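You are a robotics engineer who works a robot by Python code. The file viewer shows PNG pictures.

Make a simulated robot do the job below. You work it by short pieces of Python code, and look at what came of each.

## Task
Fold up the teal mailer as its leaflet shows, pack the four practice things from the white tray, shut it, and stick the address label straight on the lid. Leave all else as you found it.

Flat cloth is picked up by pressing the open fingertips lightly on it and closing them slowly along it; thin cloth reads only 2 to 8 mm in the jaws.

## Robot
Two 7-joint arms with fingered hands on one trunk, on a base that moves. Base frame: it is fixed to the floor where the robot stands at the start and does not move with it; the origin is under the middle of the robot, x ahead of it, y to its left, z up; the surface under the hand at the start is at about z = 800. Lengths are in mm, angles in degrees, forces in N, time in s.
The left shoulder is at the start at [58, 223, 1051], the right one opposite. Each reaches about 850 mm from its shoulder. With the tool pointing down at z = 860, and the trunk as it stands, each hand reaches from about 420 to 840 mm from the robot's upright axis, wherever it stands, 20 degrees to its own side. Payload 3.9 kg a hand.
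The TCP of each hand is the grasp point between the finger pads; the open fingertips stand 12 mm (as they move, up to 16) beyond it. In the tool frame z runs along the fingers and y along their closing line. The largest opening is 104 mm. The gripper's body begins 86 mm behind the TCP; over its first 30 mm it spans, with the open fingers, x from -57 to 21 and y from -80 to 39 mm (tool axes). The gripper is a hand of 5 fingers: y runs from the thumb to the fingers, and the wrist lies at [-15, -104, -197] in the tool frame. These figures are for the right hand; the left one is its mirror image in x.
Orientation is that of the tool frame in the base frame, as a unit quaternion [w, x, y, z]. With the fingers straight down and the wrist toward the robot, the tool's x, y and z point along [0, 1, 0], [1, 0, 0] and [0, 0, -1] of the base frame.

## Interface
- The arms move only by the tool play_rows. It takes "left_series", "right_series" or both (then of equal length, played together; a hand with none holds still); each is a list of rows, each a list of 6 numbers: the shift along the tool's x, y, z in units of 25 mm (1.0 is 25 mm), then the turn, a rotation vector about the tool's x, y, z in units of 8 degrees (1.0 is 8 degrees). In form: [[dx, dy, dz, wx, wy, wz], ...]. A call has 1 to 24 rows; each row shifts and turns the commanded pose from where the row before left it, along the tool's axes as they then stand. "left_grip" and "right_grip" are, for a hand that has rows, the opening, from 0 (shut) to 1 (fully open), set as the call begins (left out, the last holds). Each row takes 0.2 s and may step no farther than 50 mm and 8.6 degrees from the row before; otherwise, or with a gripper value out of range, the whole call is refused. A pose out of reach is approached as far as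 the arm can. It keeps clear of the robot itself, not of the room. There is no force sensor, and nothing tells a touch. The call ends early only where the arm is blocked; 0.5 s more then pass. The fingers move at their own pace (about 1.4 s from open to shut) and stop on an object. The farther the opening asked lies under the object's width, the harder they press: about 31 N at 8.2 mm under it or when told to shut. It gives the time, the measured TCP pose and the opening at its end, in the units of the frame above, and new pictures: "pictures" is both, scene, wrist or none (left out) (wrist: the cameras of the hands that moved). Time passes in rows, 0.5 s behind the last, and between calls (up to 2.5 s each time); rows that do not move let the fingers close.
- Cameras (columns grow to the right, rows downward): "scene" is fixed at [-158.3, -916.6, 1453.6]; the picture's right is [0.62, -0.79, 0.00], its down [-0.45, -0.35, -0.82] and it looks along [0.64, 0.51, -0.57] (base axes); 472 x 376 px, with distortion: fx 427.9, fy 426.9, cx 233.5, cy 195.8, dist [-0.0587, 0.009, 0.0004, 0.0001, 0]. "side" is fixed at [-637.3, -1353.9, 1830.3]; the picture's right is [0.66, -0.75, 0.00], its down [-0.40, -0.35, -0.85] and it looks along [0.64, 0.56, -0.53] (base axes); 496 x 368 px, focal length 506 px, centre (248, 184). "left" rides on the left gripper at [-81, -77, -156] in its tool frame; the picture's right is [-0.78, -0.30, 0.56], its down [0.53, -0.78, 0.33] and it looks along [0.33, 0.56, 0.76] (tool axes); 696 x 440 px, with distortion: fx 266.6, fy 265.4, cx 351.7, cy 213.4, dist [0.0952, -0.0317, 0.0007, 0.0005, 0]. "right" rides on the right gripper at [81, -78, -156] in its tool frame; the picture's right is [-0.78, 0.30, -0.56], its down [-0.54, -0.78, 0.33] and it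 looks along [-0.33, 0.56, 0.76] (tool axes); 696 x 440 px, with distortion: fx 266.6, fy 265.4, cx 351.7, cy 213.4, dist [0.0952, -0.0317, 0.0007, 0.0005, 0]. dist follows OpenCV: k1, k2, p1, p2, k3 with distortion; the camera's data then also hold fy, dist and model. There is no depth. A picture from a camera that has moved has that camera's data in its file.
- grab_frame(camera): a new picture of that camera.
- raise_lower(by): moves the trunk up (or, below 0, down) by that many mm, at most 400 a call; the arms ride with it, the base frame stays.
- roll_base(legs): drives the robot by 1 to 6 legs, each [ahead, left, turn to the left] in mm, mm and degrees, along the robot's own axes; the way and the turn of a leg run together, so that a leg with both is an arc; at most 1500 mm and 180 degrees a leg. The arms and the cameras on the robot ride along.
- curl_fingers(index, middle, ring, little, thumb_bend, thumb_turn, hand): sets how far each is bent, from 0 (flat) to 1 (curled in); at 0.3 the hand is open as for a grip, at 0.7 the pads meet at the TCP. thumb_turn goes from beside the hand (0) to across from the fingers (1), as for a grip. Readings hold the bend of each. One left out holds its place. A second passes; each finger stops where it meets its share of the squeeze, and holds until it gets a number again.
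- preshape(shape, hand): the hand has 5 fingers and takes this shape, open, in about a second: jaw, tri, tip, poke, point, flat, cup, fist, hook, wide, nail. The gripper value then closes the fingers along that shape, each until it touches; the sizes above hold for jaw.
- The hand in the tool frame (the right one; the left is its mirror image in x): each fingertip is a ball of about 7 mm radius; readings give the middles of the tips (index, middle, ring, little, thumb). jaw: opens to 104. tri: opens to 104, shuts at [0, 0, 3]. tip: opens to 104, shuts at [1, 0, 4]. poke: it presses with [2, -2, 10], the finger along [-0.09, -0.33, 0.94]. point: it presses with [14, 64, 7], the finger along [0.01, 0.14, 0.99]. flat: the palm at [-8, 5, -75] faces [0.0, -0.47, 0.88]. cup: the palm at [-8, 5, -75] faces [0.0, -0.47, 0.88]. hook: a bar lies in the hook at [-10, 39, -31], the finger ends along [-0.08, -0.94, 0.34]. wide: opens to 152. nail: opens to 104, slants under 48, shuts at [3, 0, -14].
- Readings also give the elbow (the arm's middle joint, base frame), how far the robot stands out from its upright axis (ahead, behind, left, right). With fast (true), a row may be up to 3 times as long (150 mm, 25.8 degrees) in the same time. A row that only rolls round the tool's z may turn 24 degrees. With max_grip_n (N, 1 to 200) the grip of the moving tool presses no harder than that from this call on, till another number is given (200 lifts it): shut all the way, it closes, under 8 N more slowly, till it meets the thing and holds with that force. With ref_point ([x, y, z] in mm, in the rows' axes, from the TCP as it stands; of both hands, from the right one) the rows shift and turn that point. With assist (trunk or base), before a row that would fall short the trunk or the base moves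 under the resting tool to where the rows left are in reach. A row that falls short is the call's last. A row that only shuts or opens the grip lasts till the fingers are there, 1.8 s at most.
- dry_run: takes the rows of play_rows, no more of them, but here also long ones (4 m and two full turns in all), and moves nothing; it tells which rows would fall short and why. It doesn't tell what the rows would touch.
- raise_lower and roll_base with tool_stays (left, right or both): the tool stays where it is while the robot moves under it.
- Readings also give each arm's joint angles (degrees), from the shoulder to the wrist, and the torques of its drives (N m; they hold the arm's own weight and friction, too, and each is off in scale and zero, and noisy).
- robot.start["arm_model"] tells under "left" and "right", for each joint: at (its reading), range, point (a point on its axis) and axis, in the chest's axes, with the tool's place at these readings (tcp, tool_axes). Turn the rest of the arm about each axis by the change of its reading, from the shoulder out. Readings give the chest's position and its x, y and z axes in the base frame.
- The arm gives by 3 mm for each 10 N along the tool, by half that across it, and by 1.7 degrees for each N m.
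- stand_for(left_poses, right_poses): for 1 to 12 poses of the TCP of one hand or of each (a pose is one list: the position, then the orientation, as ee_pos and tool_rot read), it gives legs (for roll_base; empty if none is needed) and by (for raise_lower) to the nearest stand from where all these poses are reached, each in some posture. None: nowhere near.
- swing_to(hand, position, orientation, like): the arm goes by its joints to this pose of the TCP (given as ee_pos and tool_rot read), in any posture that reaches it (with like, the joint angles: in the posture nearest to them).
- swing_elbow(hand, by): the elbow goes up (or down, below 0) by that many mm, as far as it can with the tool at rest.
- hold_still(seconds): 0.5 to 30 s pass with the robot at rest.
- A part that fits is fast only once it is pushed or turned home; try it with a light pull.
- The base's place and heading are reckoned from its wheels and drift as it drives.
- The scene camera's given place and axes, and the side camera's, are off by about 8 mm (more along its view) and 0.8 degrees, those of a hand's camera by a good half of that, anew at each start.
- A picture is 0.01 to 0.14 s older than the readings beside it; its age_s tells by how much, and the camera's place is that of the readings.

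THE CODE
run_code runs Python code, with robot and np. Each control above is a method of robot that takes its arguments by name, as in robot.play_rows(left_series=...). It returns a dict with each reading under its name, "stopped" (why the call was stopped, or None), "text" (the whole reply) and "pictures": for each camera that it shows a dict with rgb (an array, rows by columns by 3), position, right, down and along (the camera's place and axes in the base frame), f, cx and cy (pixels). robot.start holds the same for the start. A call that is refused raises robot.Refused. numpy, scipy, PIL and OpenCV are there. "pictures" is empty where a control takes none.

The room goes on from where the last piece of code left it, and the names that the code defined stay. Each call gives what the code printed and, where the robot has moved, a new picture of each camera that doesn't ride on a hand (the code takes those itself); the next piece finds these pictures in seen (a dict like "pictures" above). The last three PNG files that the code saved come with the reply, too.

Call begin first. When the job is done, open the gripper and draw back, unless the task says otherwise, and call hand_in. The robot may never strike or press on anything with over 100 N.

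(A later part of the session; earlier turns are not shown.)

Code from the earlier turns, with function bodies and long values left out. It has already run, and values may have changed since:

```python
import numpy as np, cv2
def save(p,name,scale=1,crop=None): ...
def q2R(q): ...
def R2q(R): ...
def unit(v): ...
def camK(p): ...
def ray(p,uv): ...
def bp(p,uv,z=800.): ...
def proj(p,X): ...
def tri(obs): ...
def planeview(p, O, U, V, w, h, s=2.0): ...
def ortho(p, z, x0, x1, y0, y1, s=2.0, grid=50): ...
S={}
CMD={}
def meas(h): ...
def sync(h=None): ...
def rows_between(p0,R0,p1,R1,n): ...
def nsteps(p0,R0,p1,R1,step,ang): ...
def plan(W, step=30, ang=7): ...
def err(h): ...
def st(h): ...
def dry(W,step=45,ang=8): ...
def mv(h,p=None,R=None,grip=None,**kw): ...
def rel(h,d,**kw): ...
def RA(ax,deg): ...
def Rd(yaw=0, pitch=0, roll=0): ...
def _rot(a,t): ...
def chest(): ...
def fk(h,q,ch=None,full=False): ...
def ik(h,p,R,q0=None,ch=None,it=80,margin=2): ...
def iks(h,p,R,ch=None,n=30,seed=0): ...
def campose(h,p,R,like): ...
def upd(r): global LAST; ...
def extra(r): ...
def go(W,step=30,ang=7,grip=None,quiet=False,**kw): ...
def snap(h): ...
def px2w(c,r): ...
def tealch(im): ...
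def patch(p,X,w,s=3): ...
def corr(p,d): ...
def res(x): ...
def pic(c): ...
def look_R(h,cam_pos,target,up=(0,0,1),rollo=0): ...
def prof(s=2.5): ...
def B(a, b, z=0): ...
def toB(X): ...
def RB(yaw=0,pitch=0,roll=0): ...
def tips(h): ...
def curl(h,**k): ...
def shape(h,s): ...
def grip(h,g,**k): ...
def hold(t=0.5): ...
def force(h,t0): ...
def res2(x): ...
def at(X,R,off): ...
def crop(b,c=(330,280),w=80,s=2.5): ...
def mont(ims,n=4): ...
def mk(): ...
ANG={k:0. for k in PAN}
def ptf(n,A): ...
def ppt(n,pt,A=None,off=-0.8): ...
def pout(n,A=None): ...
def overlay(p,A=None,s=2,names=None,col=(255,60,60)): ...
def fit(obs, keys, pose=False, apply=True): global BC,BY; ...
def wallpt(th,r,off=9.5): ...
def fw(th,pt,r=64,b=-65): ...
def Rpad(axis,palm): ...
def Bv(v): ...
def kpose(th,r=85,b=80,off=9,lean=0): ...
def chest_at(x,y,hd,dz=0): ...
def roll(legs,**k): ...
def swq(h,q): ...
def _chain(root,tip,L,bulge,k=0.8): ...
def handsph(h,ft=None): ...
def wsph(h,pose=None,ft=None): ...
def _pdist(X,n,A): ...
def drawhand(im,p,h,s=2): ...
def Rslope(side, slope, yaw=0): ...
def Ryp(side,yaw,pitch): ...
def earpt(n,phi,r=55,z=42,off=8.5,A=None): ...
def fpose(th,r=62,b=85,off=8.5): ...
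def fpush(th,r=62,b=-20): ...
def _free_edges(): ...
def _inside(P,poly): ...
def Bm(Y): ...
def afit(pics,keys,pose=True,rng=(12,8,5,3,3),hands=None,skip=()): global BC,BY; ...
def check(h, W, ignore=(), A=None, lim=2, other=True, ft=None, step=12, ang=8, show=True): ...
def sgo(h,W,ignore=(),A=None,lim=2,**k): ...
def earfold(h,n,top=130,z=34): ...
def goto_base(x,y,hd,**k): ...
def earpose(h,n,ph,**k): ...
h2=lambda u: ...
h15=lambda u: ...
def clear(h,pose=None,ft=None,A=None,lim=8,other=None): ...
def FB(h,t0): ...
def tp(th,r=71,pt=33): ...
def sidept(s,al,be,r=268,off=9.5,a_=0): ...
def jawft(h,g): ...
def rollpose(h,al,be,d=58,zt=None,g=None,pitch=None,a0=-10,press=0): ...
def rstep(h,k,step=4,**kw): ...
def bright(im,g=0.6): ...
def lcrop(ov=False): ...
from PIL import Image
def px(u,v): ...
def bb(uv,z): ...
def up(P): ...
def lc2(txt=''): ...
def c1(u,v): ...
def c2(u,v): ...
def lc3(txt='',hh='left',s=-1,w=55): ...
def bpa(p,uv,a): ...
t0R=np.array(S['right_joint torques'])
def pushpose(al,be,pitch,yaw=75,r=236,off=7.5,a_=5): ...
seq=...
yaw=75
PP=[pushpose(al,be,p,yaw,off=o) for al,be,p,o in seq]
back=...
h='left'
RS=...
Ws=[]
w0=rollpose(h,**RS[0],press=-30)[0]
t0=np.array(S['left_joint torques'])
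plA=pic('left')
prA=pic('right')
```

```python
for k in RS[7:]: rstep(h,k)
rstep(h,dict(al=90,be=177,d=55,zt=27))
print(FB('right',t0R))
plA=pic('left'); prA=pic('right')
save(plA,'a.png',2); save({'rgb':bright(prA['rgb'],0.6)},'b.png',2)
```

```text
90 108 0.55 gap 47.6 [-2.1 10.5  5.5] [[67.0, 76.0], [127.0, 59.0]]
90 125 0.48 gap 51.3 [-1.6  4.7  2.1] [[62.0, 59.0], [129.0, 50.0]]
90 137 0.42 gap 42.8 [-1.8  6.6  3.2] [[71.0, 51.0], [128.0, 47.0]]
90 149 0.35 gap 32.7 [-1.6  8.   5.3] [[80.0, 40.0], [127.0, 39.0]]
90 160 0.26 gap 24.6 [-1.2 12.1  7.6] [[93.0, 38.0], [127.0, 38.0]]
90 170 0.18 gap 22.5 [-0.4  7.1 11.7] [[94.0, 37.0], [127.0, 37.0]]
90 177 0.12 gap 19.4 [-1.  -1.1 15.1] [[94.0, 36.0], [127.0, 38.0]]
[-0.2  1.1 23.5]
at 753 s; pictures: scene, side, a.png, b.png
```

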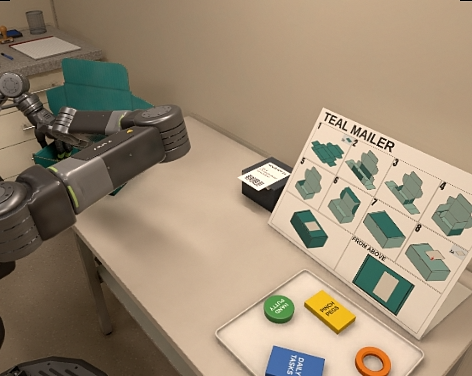

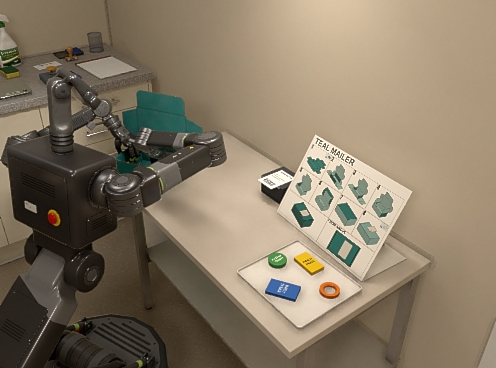

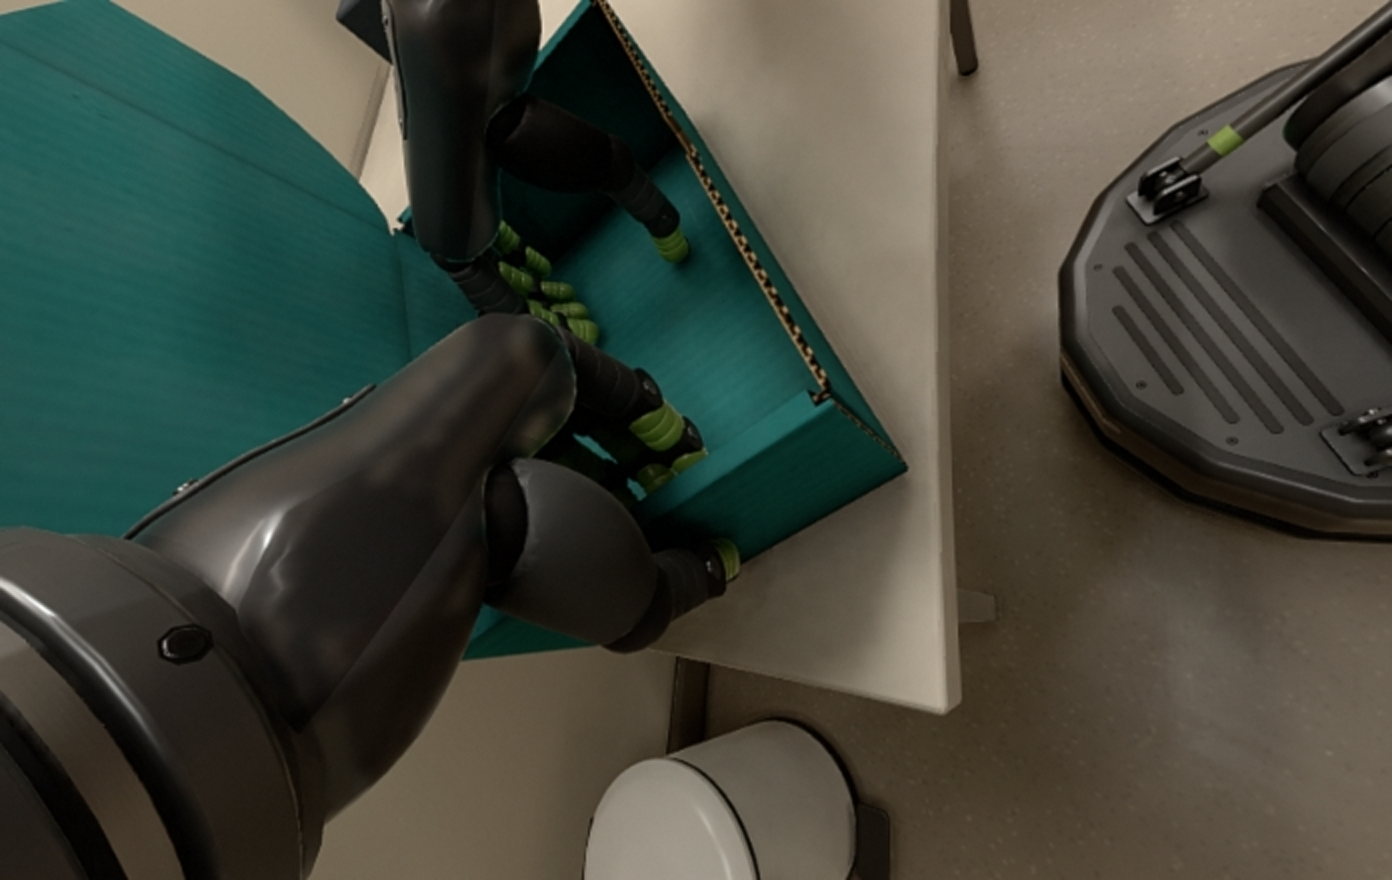

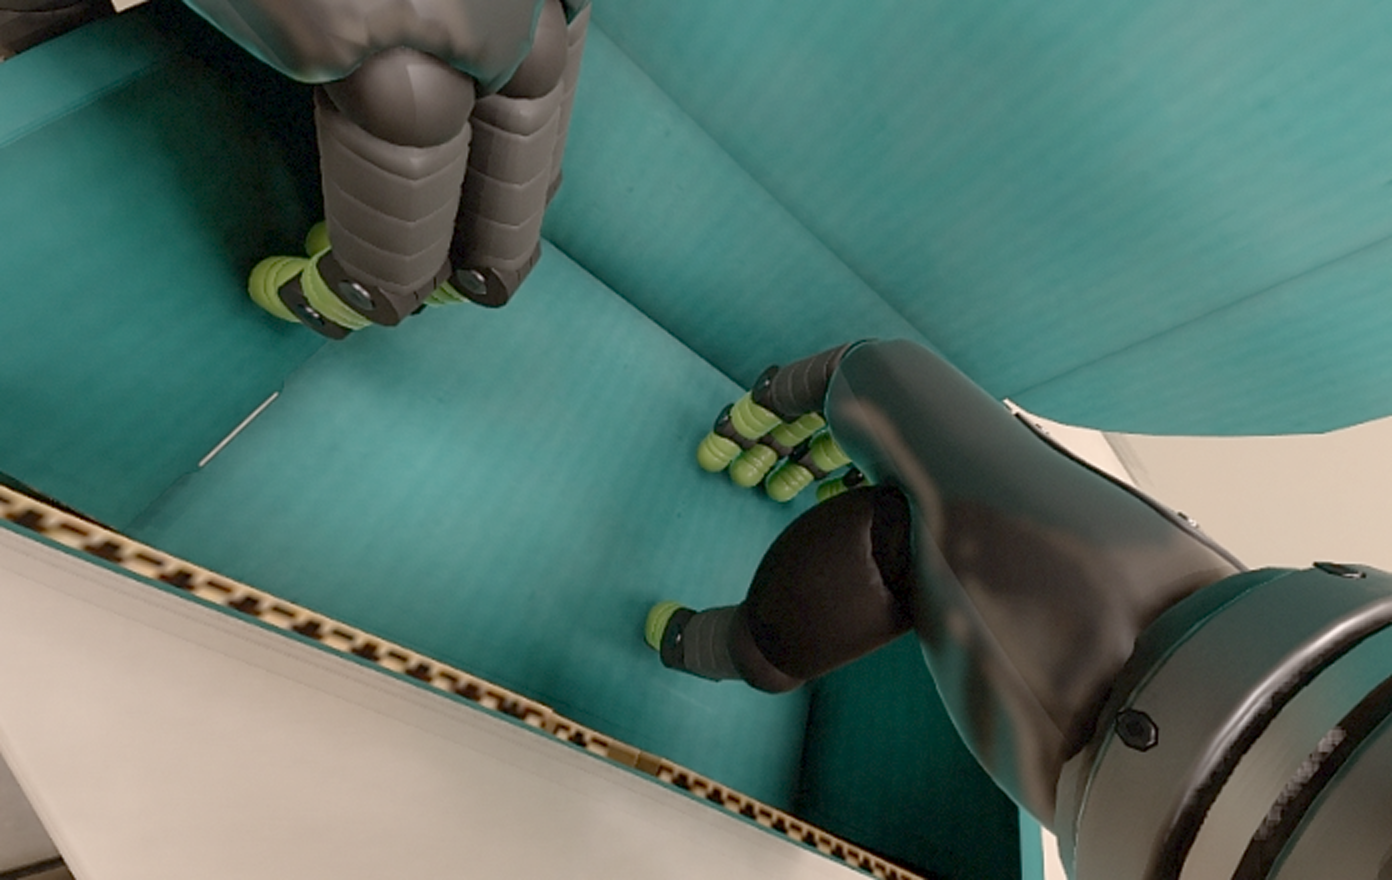

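```python
def lcL(t=''): return lc3(t,'right',1,w=60)
ims=[lcL('start')]
print(toB(CMD[h][0]),toB(meas(h)[0]))
R0=Ryp(h,90,0)
mv(h,B(-10,114,40),R0,step=4,quiet=True); print(FB(h,t0),S[h+'_finger_gap'],toB(tips(h))[[0,1,4]].round().tolist()); ims.append(lcL('up'))
mv(h,B(-10,116,42),R0,grip=0.0,step=4,quiet=True,max_grip_n=31); hold(1.0); print(FB(h,t0),S[h+'_finger_gap'],toB(tips(h))[[0,1,4]].round().tolist()); ims.append(lcL('pinch'))
Image.fromarray(mont(ims,3)).save('a.png'); plA=pic('left'); save(plA,'b.png',5,(330,140,490,300))
```

```text
[ -9.8 114.5  30. ] [-10.9 110.9  39.8]
[-0.6  0.5 -2.2] 17.5 [[-17.0, 96.0, 35.0], [-1.0, 95.0, 36.0], [-12.0, 126.0, 37.0]]
[ 1.1  6.8 -6.4] 8.6 [[-19.0, 108.0, 37.0], [-1.0, 107.0, 38.0], [-11.0, 126.0, 37.0]]
at 756 s; pictures: scene, side, a.png, b.png
```

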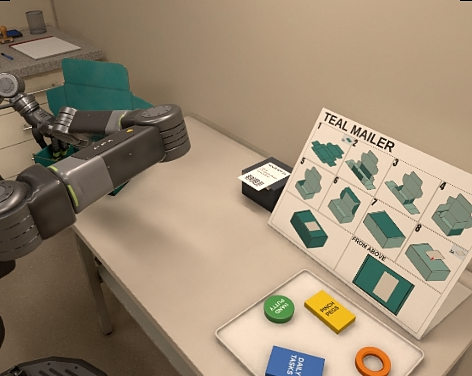

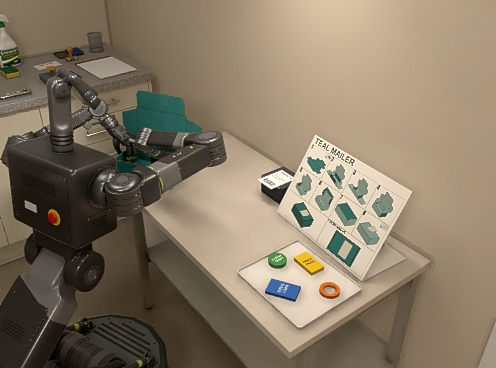

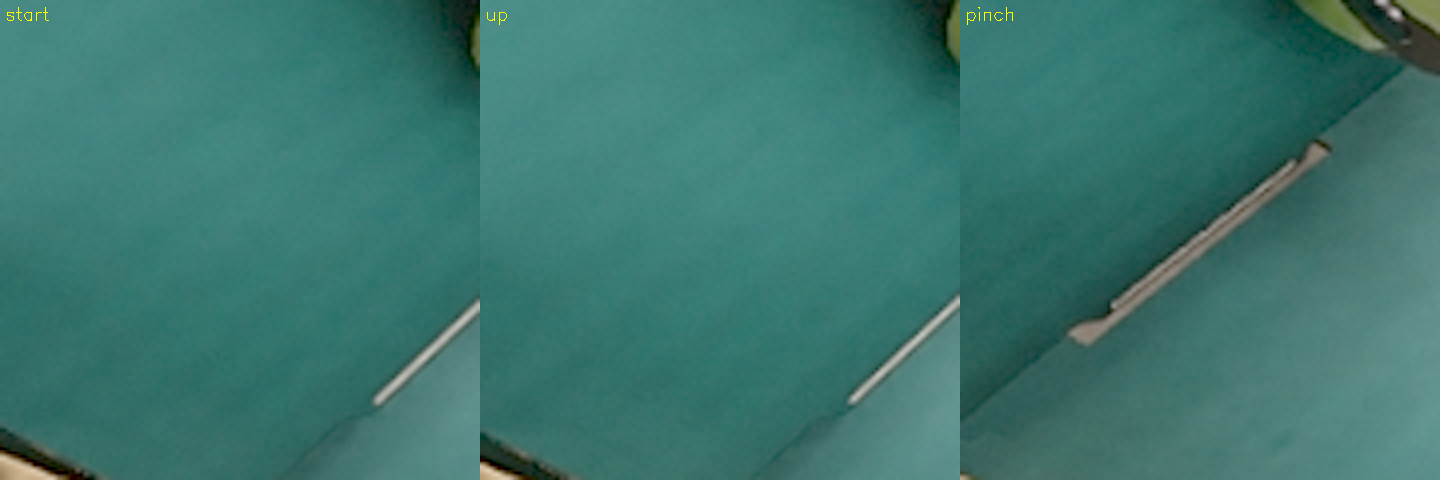

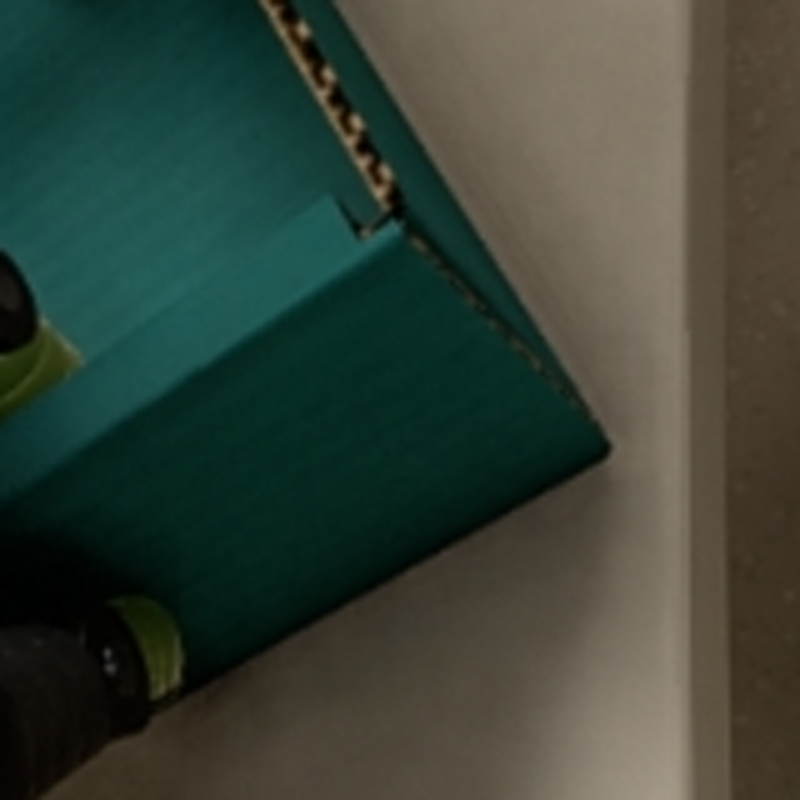

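```python
ims=[]
mv(h,B(-10,116,37),R0,step=4,quiet=True)
grip(h,0.3); hold(0.5); ims.append(lcL('open'))
R13=Ryp(h,90,13); R20=Ryp(h,90,20)
mv(h,B(-8,116,35),R13,step=6,ang=3,quiet=True)
curl(h,thumb_bend=0.1); curl(h,thumb_turn=0.45); curl(h,thumb_turn=0.35); print(S['left_bend'],toB(tips(h)).round().tolist())
mv(h,B(-10,98,33),R20,step=6,ang=3,quiet=True)
curl(h,index=.68,middle=.68,ring=.68,little=.68); print(toB(tips(h))[:4].round().tolist())
mv(h,B(-10,80,26),R20,step=6,quiet=True)
curl(h,index=.83,middle=.82,ring=.81,little=.81); print(toB(tips(h)).round().tolist(),S['left_bend']); ims.append(lcL('curled'))
t0=np.array(S[h+'_joint torques'])
Image.fromarray(mont(ims,2)).save('a.png'); plA=pic('left'); save(plA,'b.png',2)
```

```text
[0.58, 0.61, 0.58, 0.58, 0.1, 0.31] [[-32.0, 102.0, 35.0], [-23.0, 93.0, 37.0], [-21.0, 78.0, 44.0], [-17.0, 65.0, 59.0], [20.0, 224.0, 58.0]]
[[-31.0, 93.0, 30.0], [-18.0, 81.0, 35.0], [-15.0, 68.0, 44.0], [-10.0, 56.0, 60.0]]
[[2.0, 95.0, 41.0], [4.0, 82.0, 48.0], [10.0, 69.0, 55.0], [11.0, 60.0, 63.0], [21.0, 191.0, 32.0]] [0.82, 0.82, 0.81, 0.8, 0.14, 0.33]
at 773 s; pictures: scene, side, a.png, b.png
```

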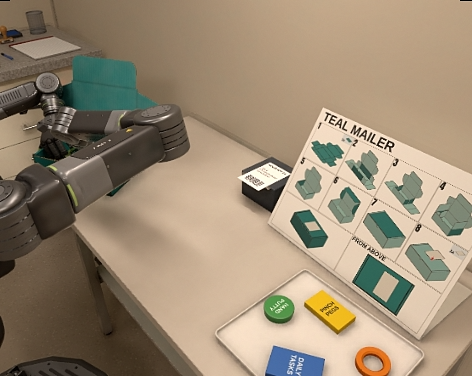

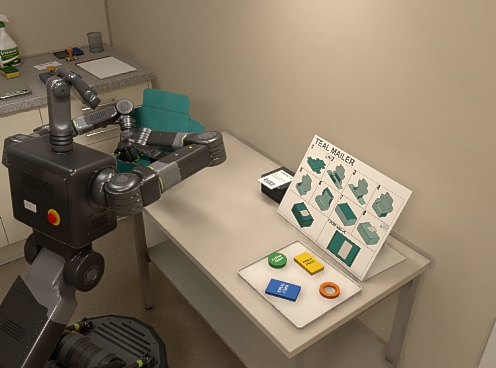

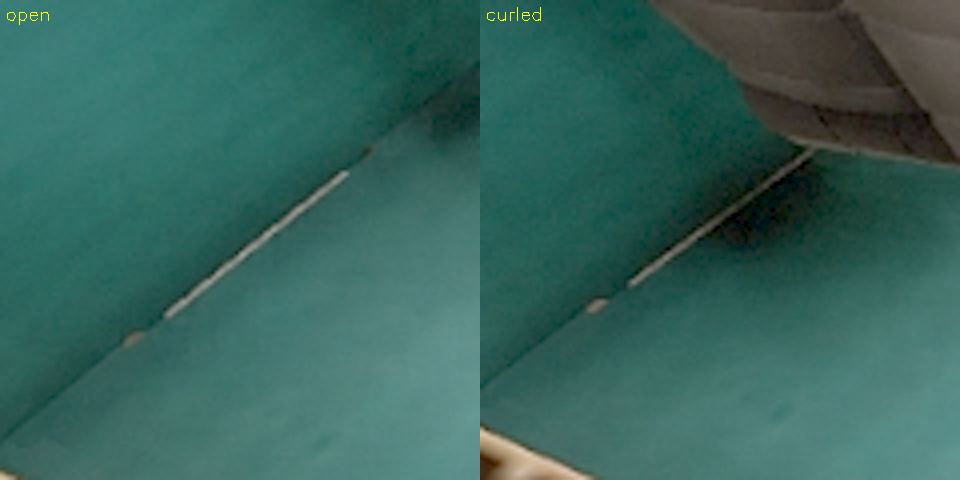

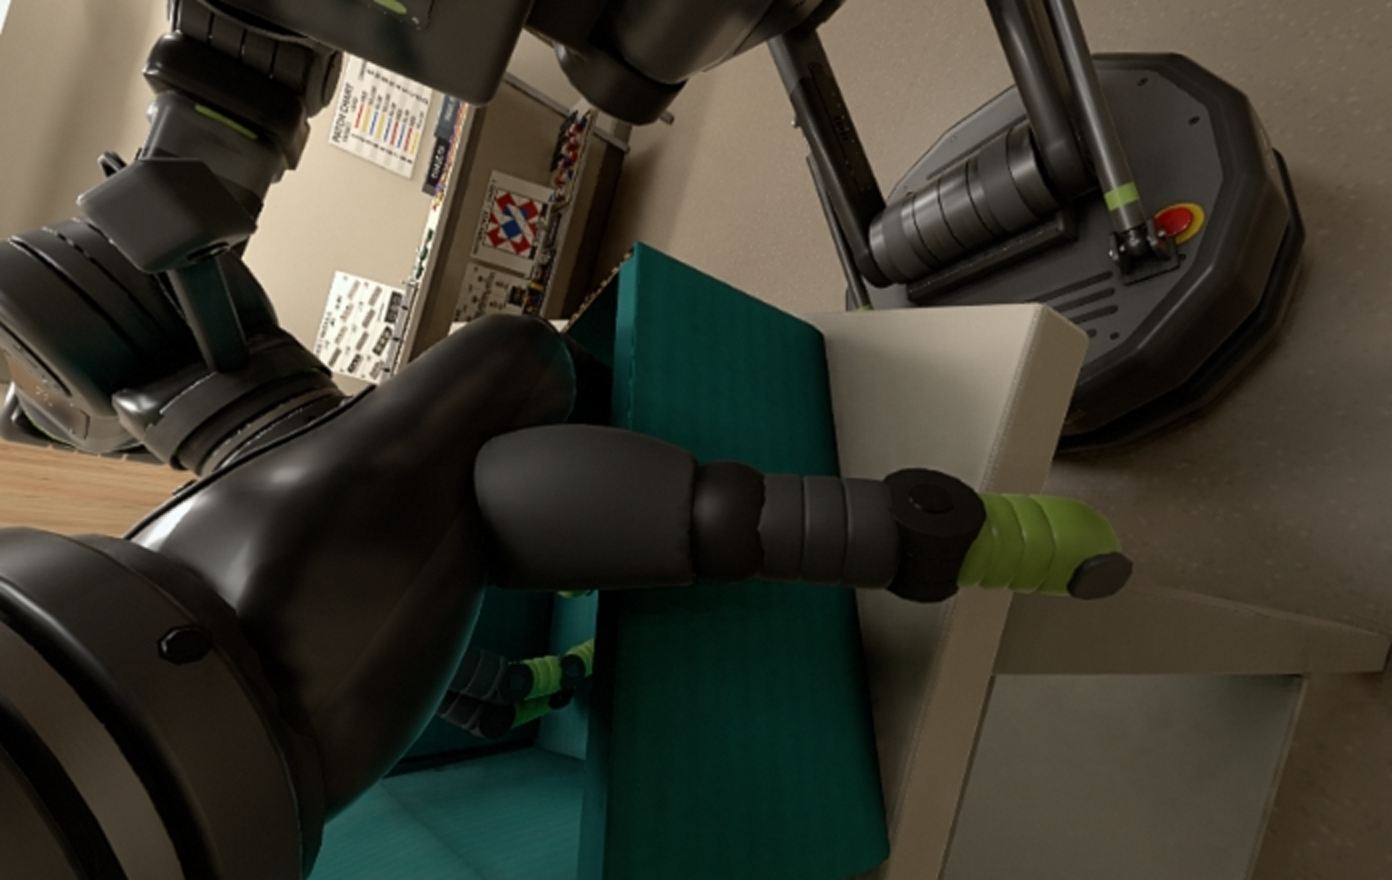

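```python
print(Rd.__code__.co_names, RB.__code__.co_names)
R0=np.array([[0,1,0],[1,0,0],[0,0,-1]],float).T
print(Rd(0,0).round(2)); print(RB(0,0).round(2)-CMD['right'][1].round(2))
st('left'); st('right'); print(FB('right',t0R))
prA=pic('right'); Image.fromarray(overlay(prA)).save('a.png')
save(pic('scene'),'b.png',5,(0,30,240,220)); save(pic('side'),'l.png',6,(60,60,240,200))
```

```text
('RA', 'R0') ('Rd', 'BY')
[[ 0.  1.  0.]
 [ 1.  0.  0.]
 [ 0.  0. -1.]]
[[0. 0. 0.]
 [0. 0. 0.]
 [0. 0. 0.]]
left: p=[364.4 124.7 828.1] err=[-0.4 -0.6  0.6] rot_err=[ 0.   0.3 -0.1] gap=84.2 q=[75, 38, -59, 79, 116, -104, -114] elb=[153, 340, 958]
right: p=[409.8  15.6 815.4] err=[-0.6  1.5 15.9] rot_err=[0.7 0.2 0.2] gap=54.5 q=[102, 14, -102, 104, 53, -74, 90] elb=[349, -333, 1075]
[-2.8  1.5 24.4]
at 773 s; pictures: a.png, b.png, l.png
```

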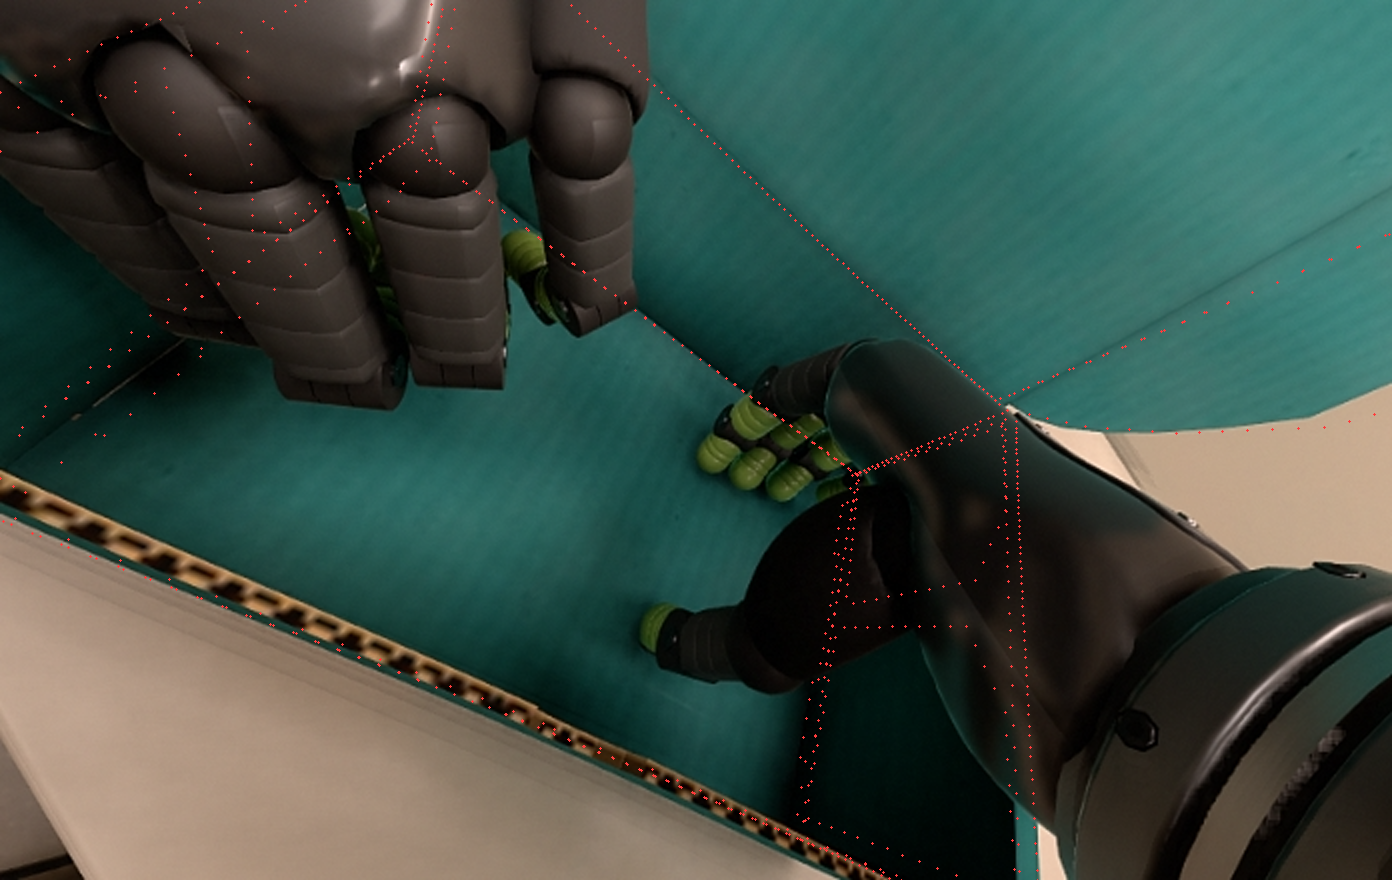

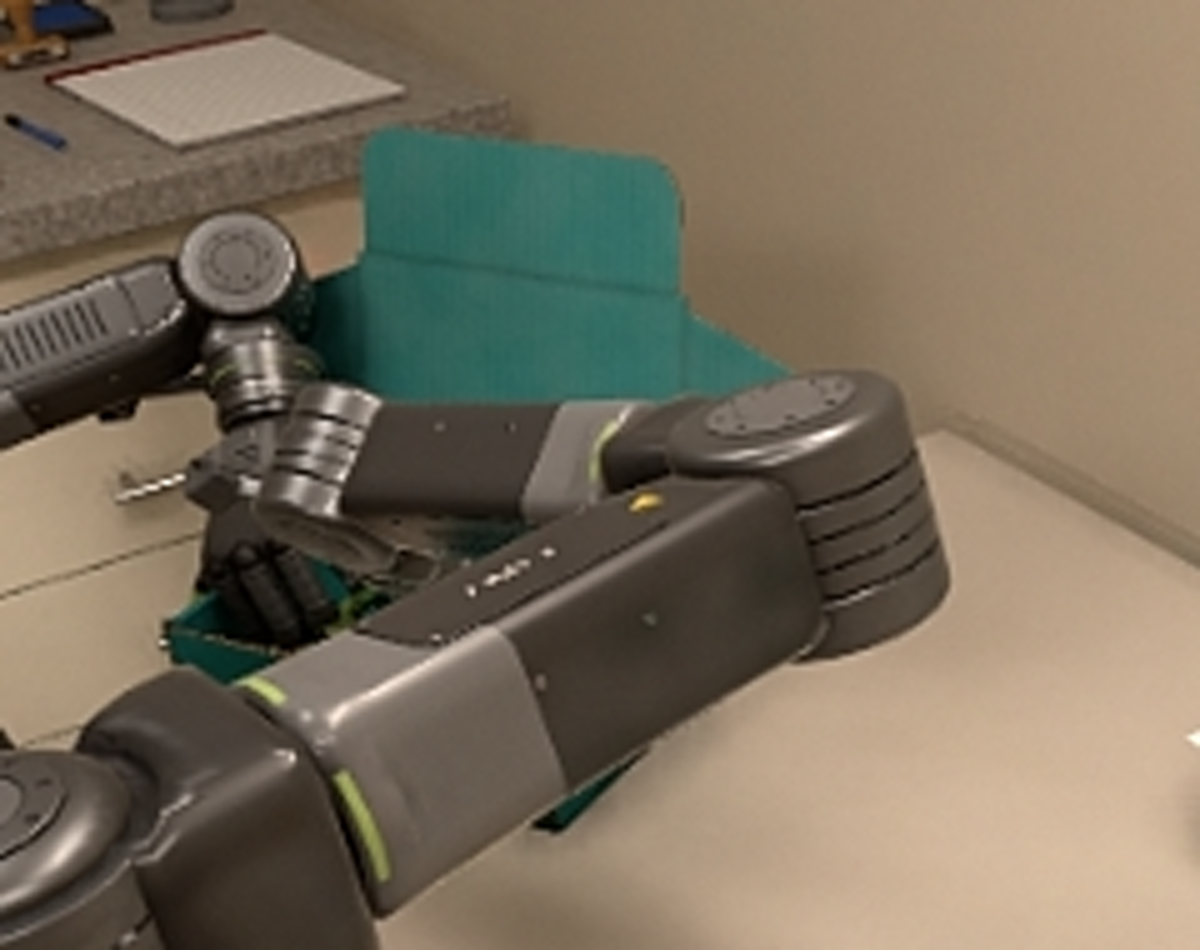

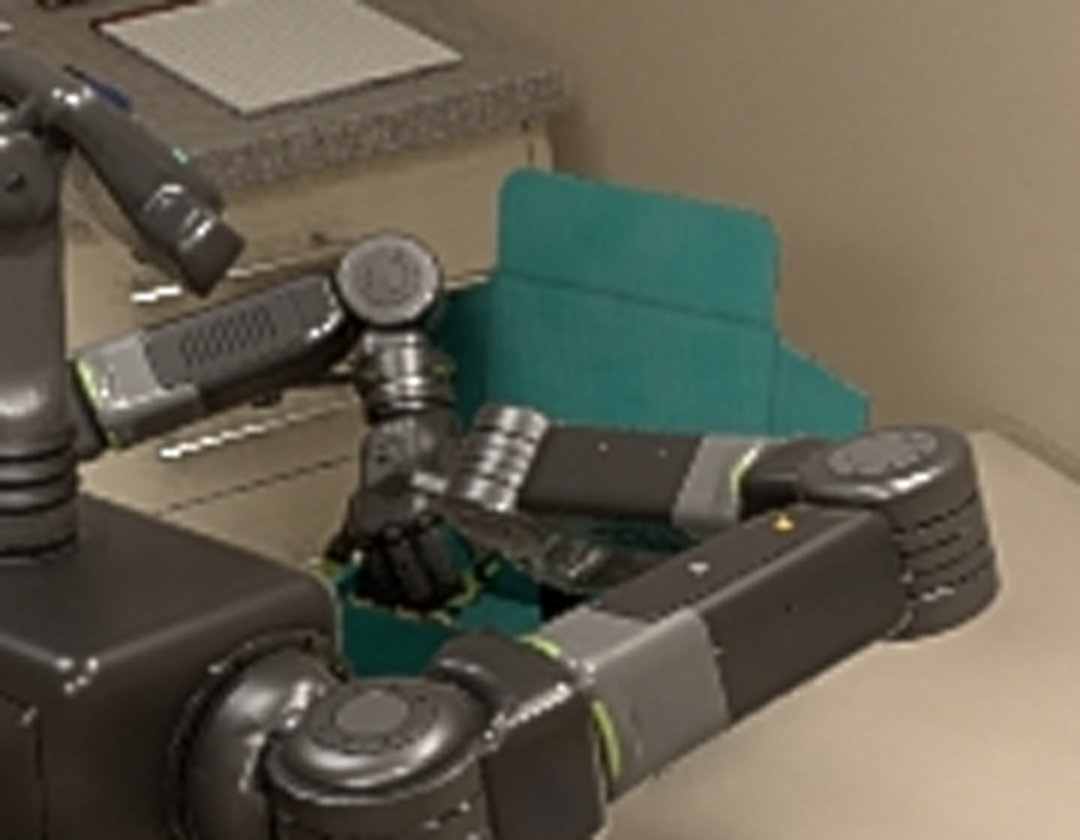

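```python
R20=Ryp(h,90,20)
W=[(B(-12,75,48),Ryp(h,135,18)),(B(-10,78,48),R20)]
check(h,W,ignore=('lid','DL','T:'))
print(dry({h:W}))
assert go({h:W},step=10,ang=4)
print(FB('right',t0R),toB(tips(h)).round().tolist())
plA=pic('left'); prA=pic('right'); ANG.update(SL=90,PL=85,IL=95,eFL=90,eKL=90)
afit([plA,prA],['F','K','lid','DL'],skip=('IR','PR','eFR','eKR','IL','PL','eFL','eKL'),rng=(20,12,8,5,3,3))
Image.fromarray(overlay(plA)).save('a.png'); Image.fromarray(overlay(prA)).save('b.png')
```

```text
every row is in reach
left fingertips at the last pose, as now bent (base frame): [[354.0, 139.0, 863.0], [368.0, 143.0, 865.0], [382.0, 149.0, 866.0], [393.0, 152.0, 872.0], [258.0, 164.0, 869.0]]
left: p=[364.9 120.7 849.4] err=[-0.5 -2.7 -0.1] rot_err=[-0.   0.2  0. ] gap=84.1 q=[67, 59, -57, 103, 118, -58, -53] elb=[52, 405, 966]
[-1.8  1.7 23.6] [[-17.0, 98.0, 63.0], [-2.0, 94.0, 63.0], [14.0, 96.0, 65.0], [25.0, 95.0, 72.0], [-99.0, 150.0, 69.0]]
{'F': 86.3, 'K': 88.8, 'lid': -7.5, 'DL': -0.0} [403.1  56.7] 17.32 med 0.45 n 98
at 777 s; pictures: scene, side, a.png, b.png
```

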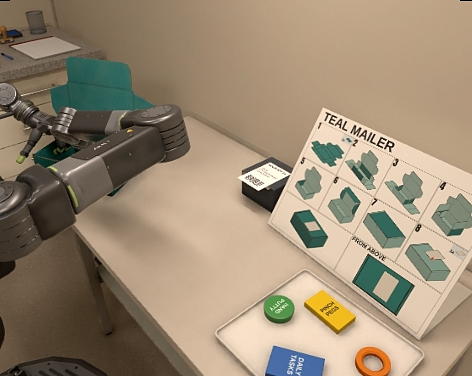

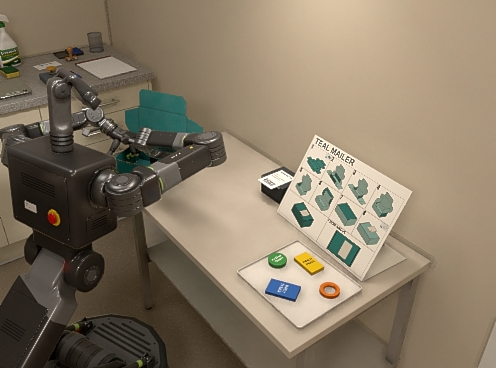

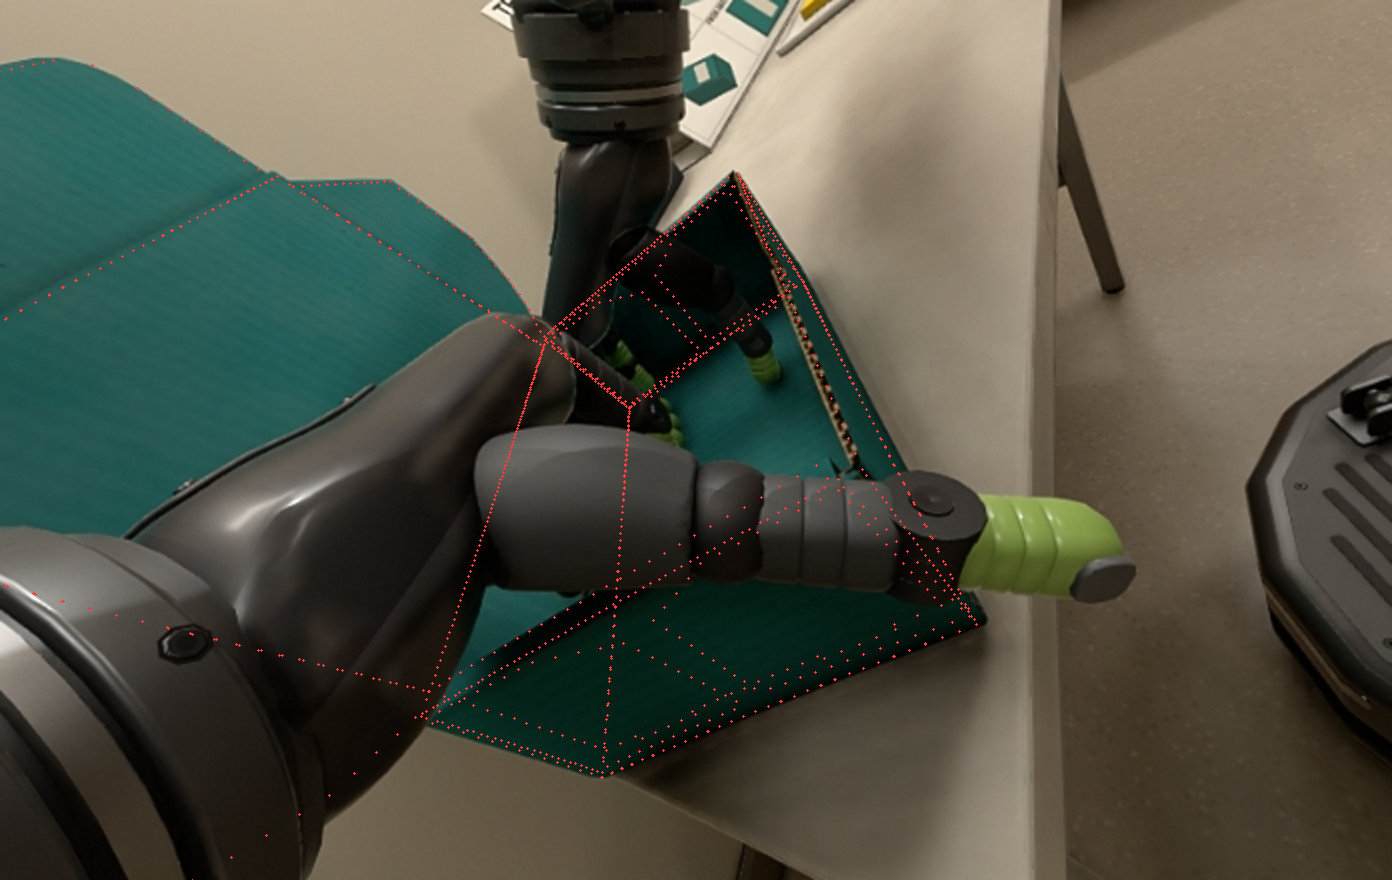

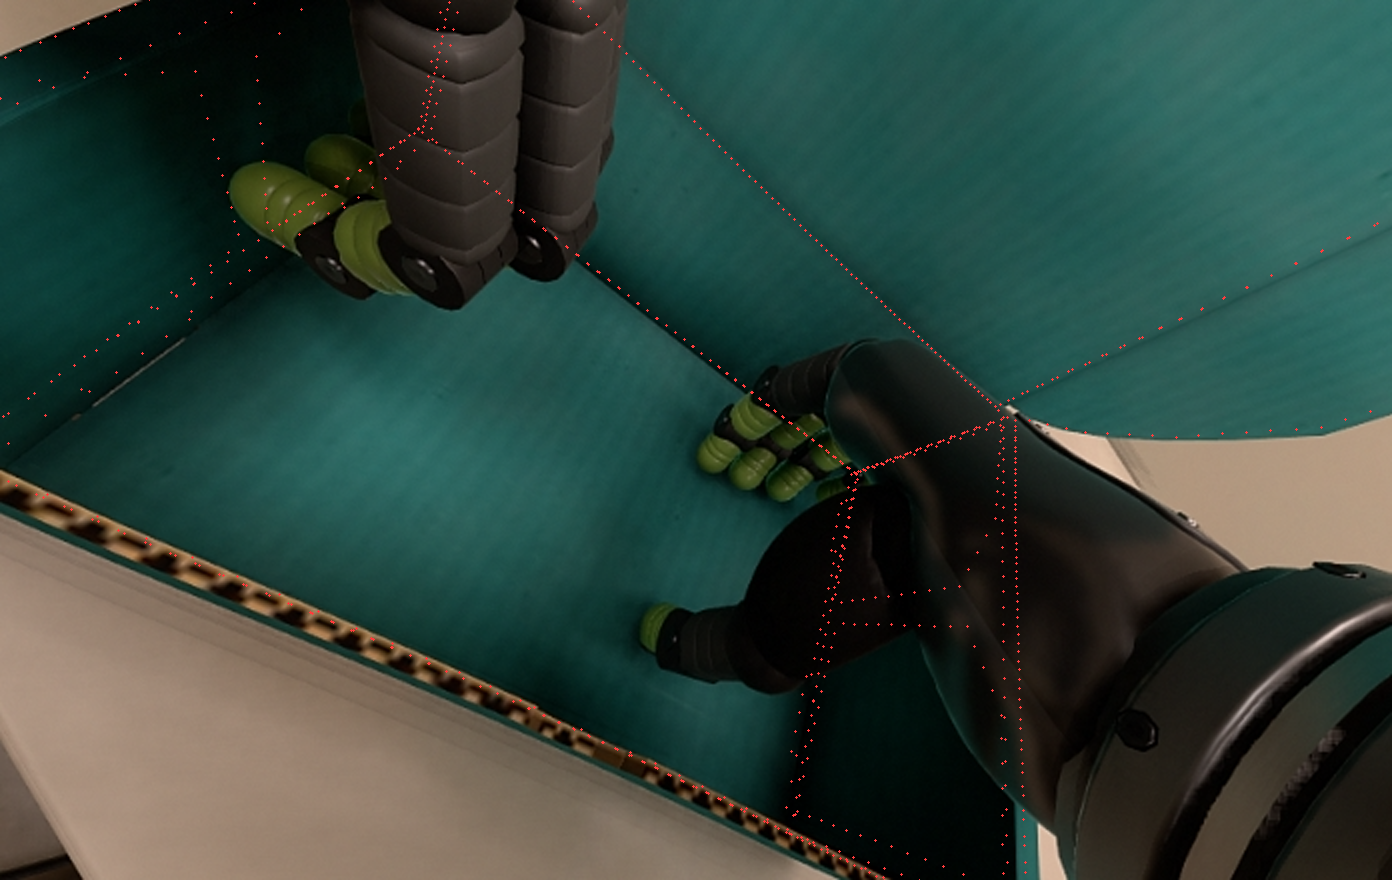

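```python
fit([(plA,'base',(-77.5,121),(986,622)),(plA,'base',(77,121),(602,777)),(plA,'SR',(-76.5,-199.4),(735,173)),(prA,'base',(-55,112),(74,421)),(prA,'K',(154,-118),(1015,412))],[],pose=True)
R20=Ryp(h,90,20)
mv(h,B(-10,82,25),R20,step=8,quiet=True); hold(0.5); t0=np.array(S[h+'_joint torques']); ims=[]
for b_,z in [(85,18),(87,12),(88,7),(88,3),(88,-1)]:
    ok=mv(h,B(-10,b_,z),R20,step=3,quiet=True)
    f=FB(h,t0); print(b_,z,toB(meas(h)[0]).round(1),f,toB(tips(h))[[0,1,2]].round(0).tolist()); ims.append(lcL('b%d z%d'%(b_,z)))
    if abs(f[2])>12 or abs(f[1])>8 or not ok: break
Image.fromarray(mont(ims,3)).save('a.png'); plA=pic('left'); save(plA,'b.png',2)
```

```text
{} [400.6  55.4] 17.87 res [ 3.8 -1.8  2.8  1.2 -2.4  0.7  2.7 -3.4 -4.4  4. ]
85 18 [-10.8  84.   18. ] [-0.5  0.9  1.3] [[-16.0, 106.0, 33.0], [-1.0, 103.0, 33.0], [15.0, 104.0, 35.0]]
87 12 [-11.6  85.7  12.3] [ 0.1 -1.6  1.8] [[-16.0, 107.0, 28.0], [-2.0, 104.0, 28.0], [14.0, 106.0, 29.0]]
88 7 [-10.7  86.3   6.4] [-1.  -3.3  0.1] [[-14.0, 108.0, 24.0], [-1.0, 105.0, 22.0], [15.0, 106.0, 23.0]]
88 3 [-10.8  86.4   2.3] [ 0.2 -1.3  3.1] [[-15.0, 106.0, 19.0], [-1.0, 105.0, 18.0], [15.0, 107.0, 19.0]]
88 -1 [-10.2  86.4   1.9] [ 1.6 -3.5  6.3] [[-14.0, 108.0, 16.0], [-1.0, 105.0, 17.0], [15.0, 106.0, 19.0]]
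at 784 s; pictures: scene, side, a.png, b.png
```

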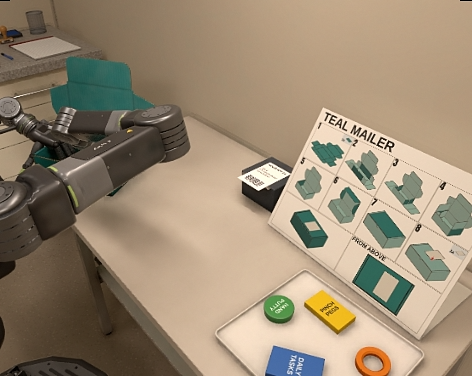

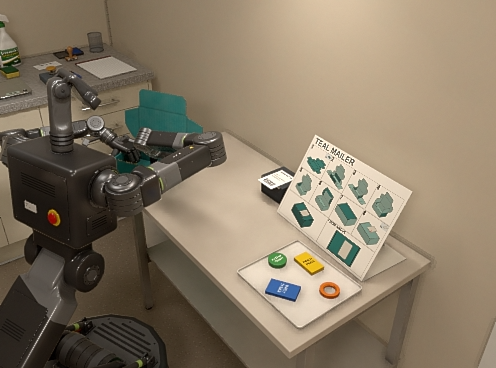

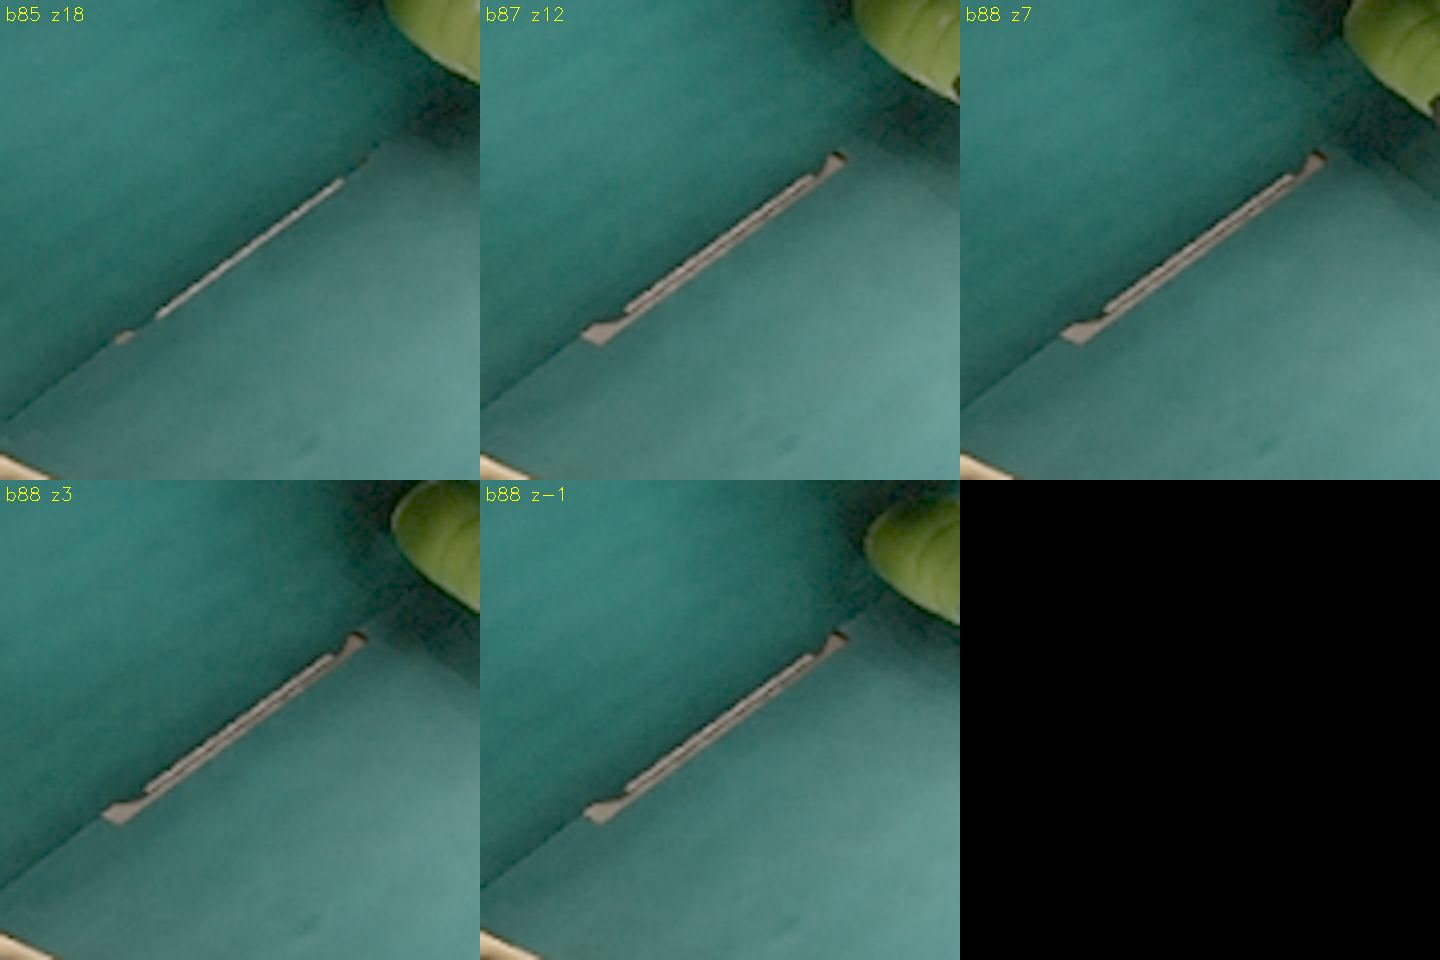

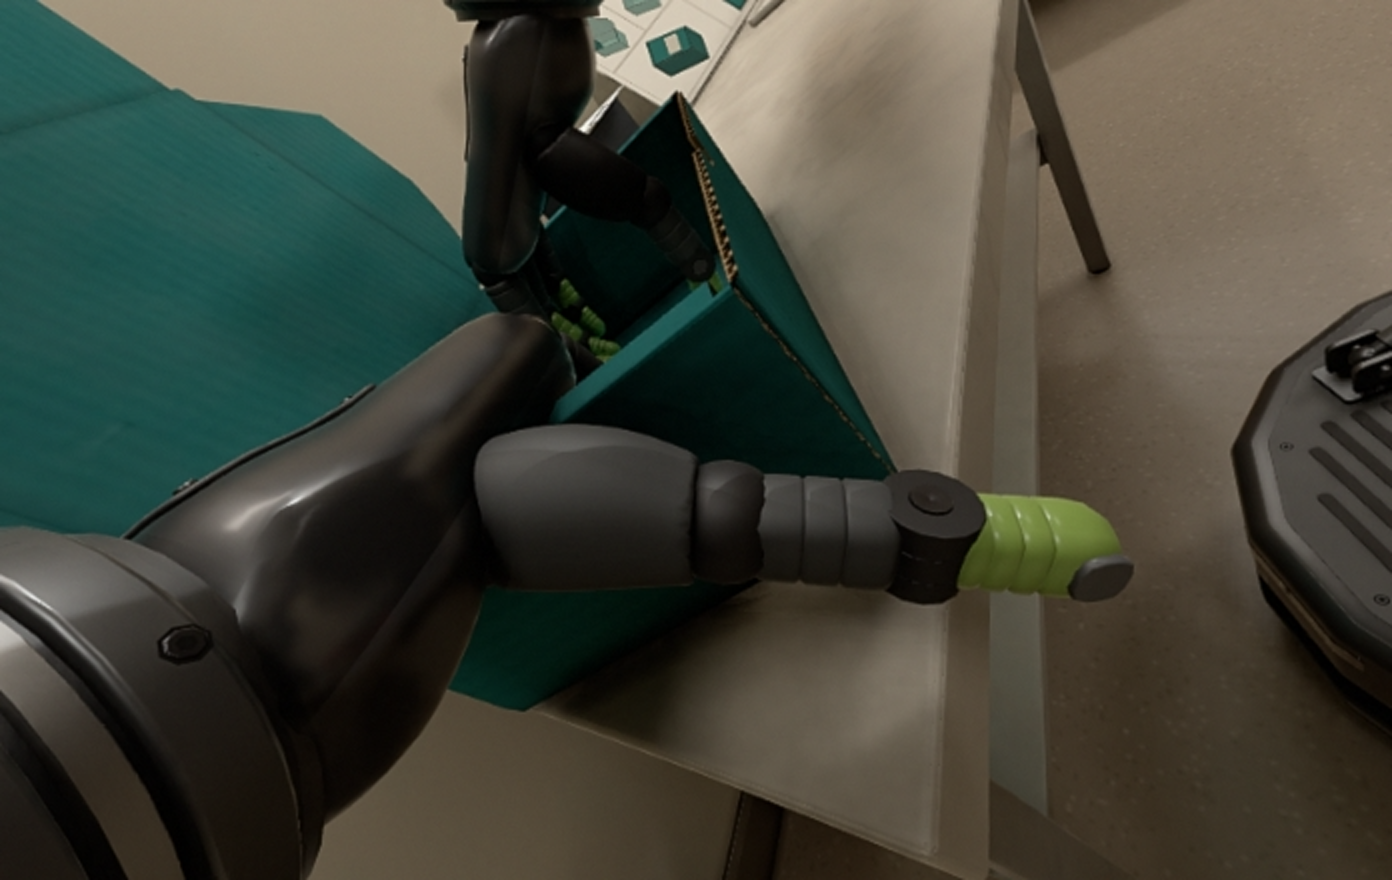

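```python
ims=[]
for z in (-7,-13,-19,-24,-28,-31):
    ok=mv(h,B(-10,88,z),R20,step=3,quiet=True)
    f=FB(h,t0); print(z,toB(meas(h)[0]).round(1),f,toB(tips(h))[[0,1,2]].round(0).tolist()); ims.append(lcL('z%d F%d'%(z,f[2])))
    if abs(f[2])>39 or abs(f[1])>15 or not ok: break
for b_,z in [(86,-2),(82,10),(80,30)]:
    ok=mv(h,B(-10,b_,z),R20,step=5,quiet=True)
    f=FB(h,t0); print(z,toB(meas(h)[0]).round(1),f); ims.append(lcL('b%d z%d F%d'%(b_,z,f[2])))
Image.fromarray(mont(ims,4)).save('a.png')
```

```text
-7 [-9.2 85.9  0.7] [ 1.5 -3.3 14.6] [[-15.0, 108.0, 12.0], [0.0, 104.0, 16.0], [16.0, 106.0, 18.0]]
-13 [-9.8 85.7  0.3] [ 3.1 -1.9 23.6] [[-15.0, 108.0, 14.0], [-1.0, 104.0, 16.0], [15.0, 106.0, 18.0]]
-19 [-8.1 85.9 -0.8] [ 2.3  1.1 34.1] [[-14.0, 107.0, 15.0], [1.0, 104.0, 15.0], [16.0, 105.0, 17.0]]
-24 [-7.4 86.1 -1.3] [ 1.6  2.3 40.3] [[-12.0, 106.0, 17.0], [1.0, 104.0, 15.0], [17.0, 105.0, 17.0]]
-2 [-9.2 85.   1.8] [ 2.3 -1.6  7.2]
10 [-10.4  81.3  11.4] [-0.2  1.1  0.6]
30 [-12.4  79.8  30.2] [-0.9  1.3  1.4]
at 792 s; pictures: scene, side, a.png
```

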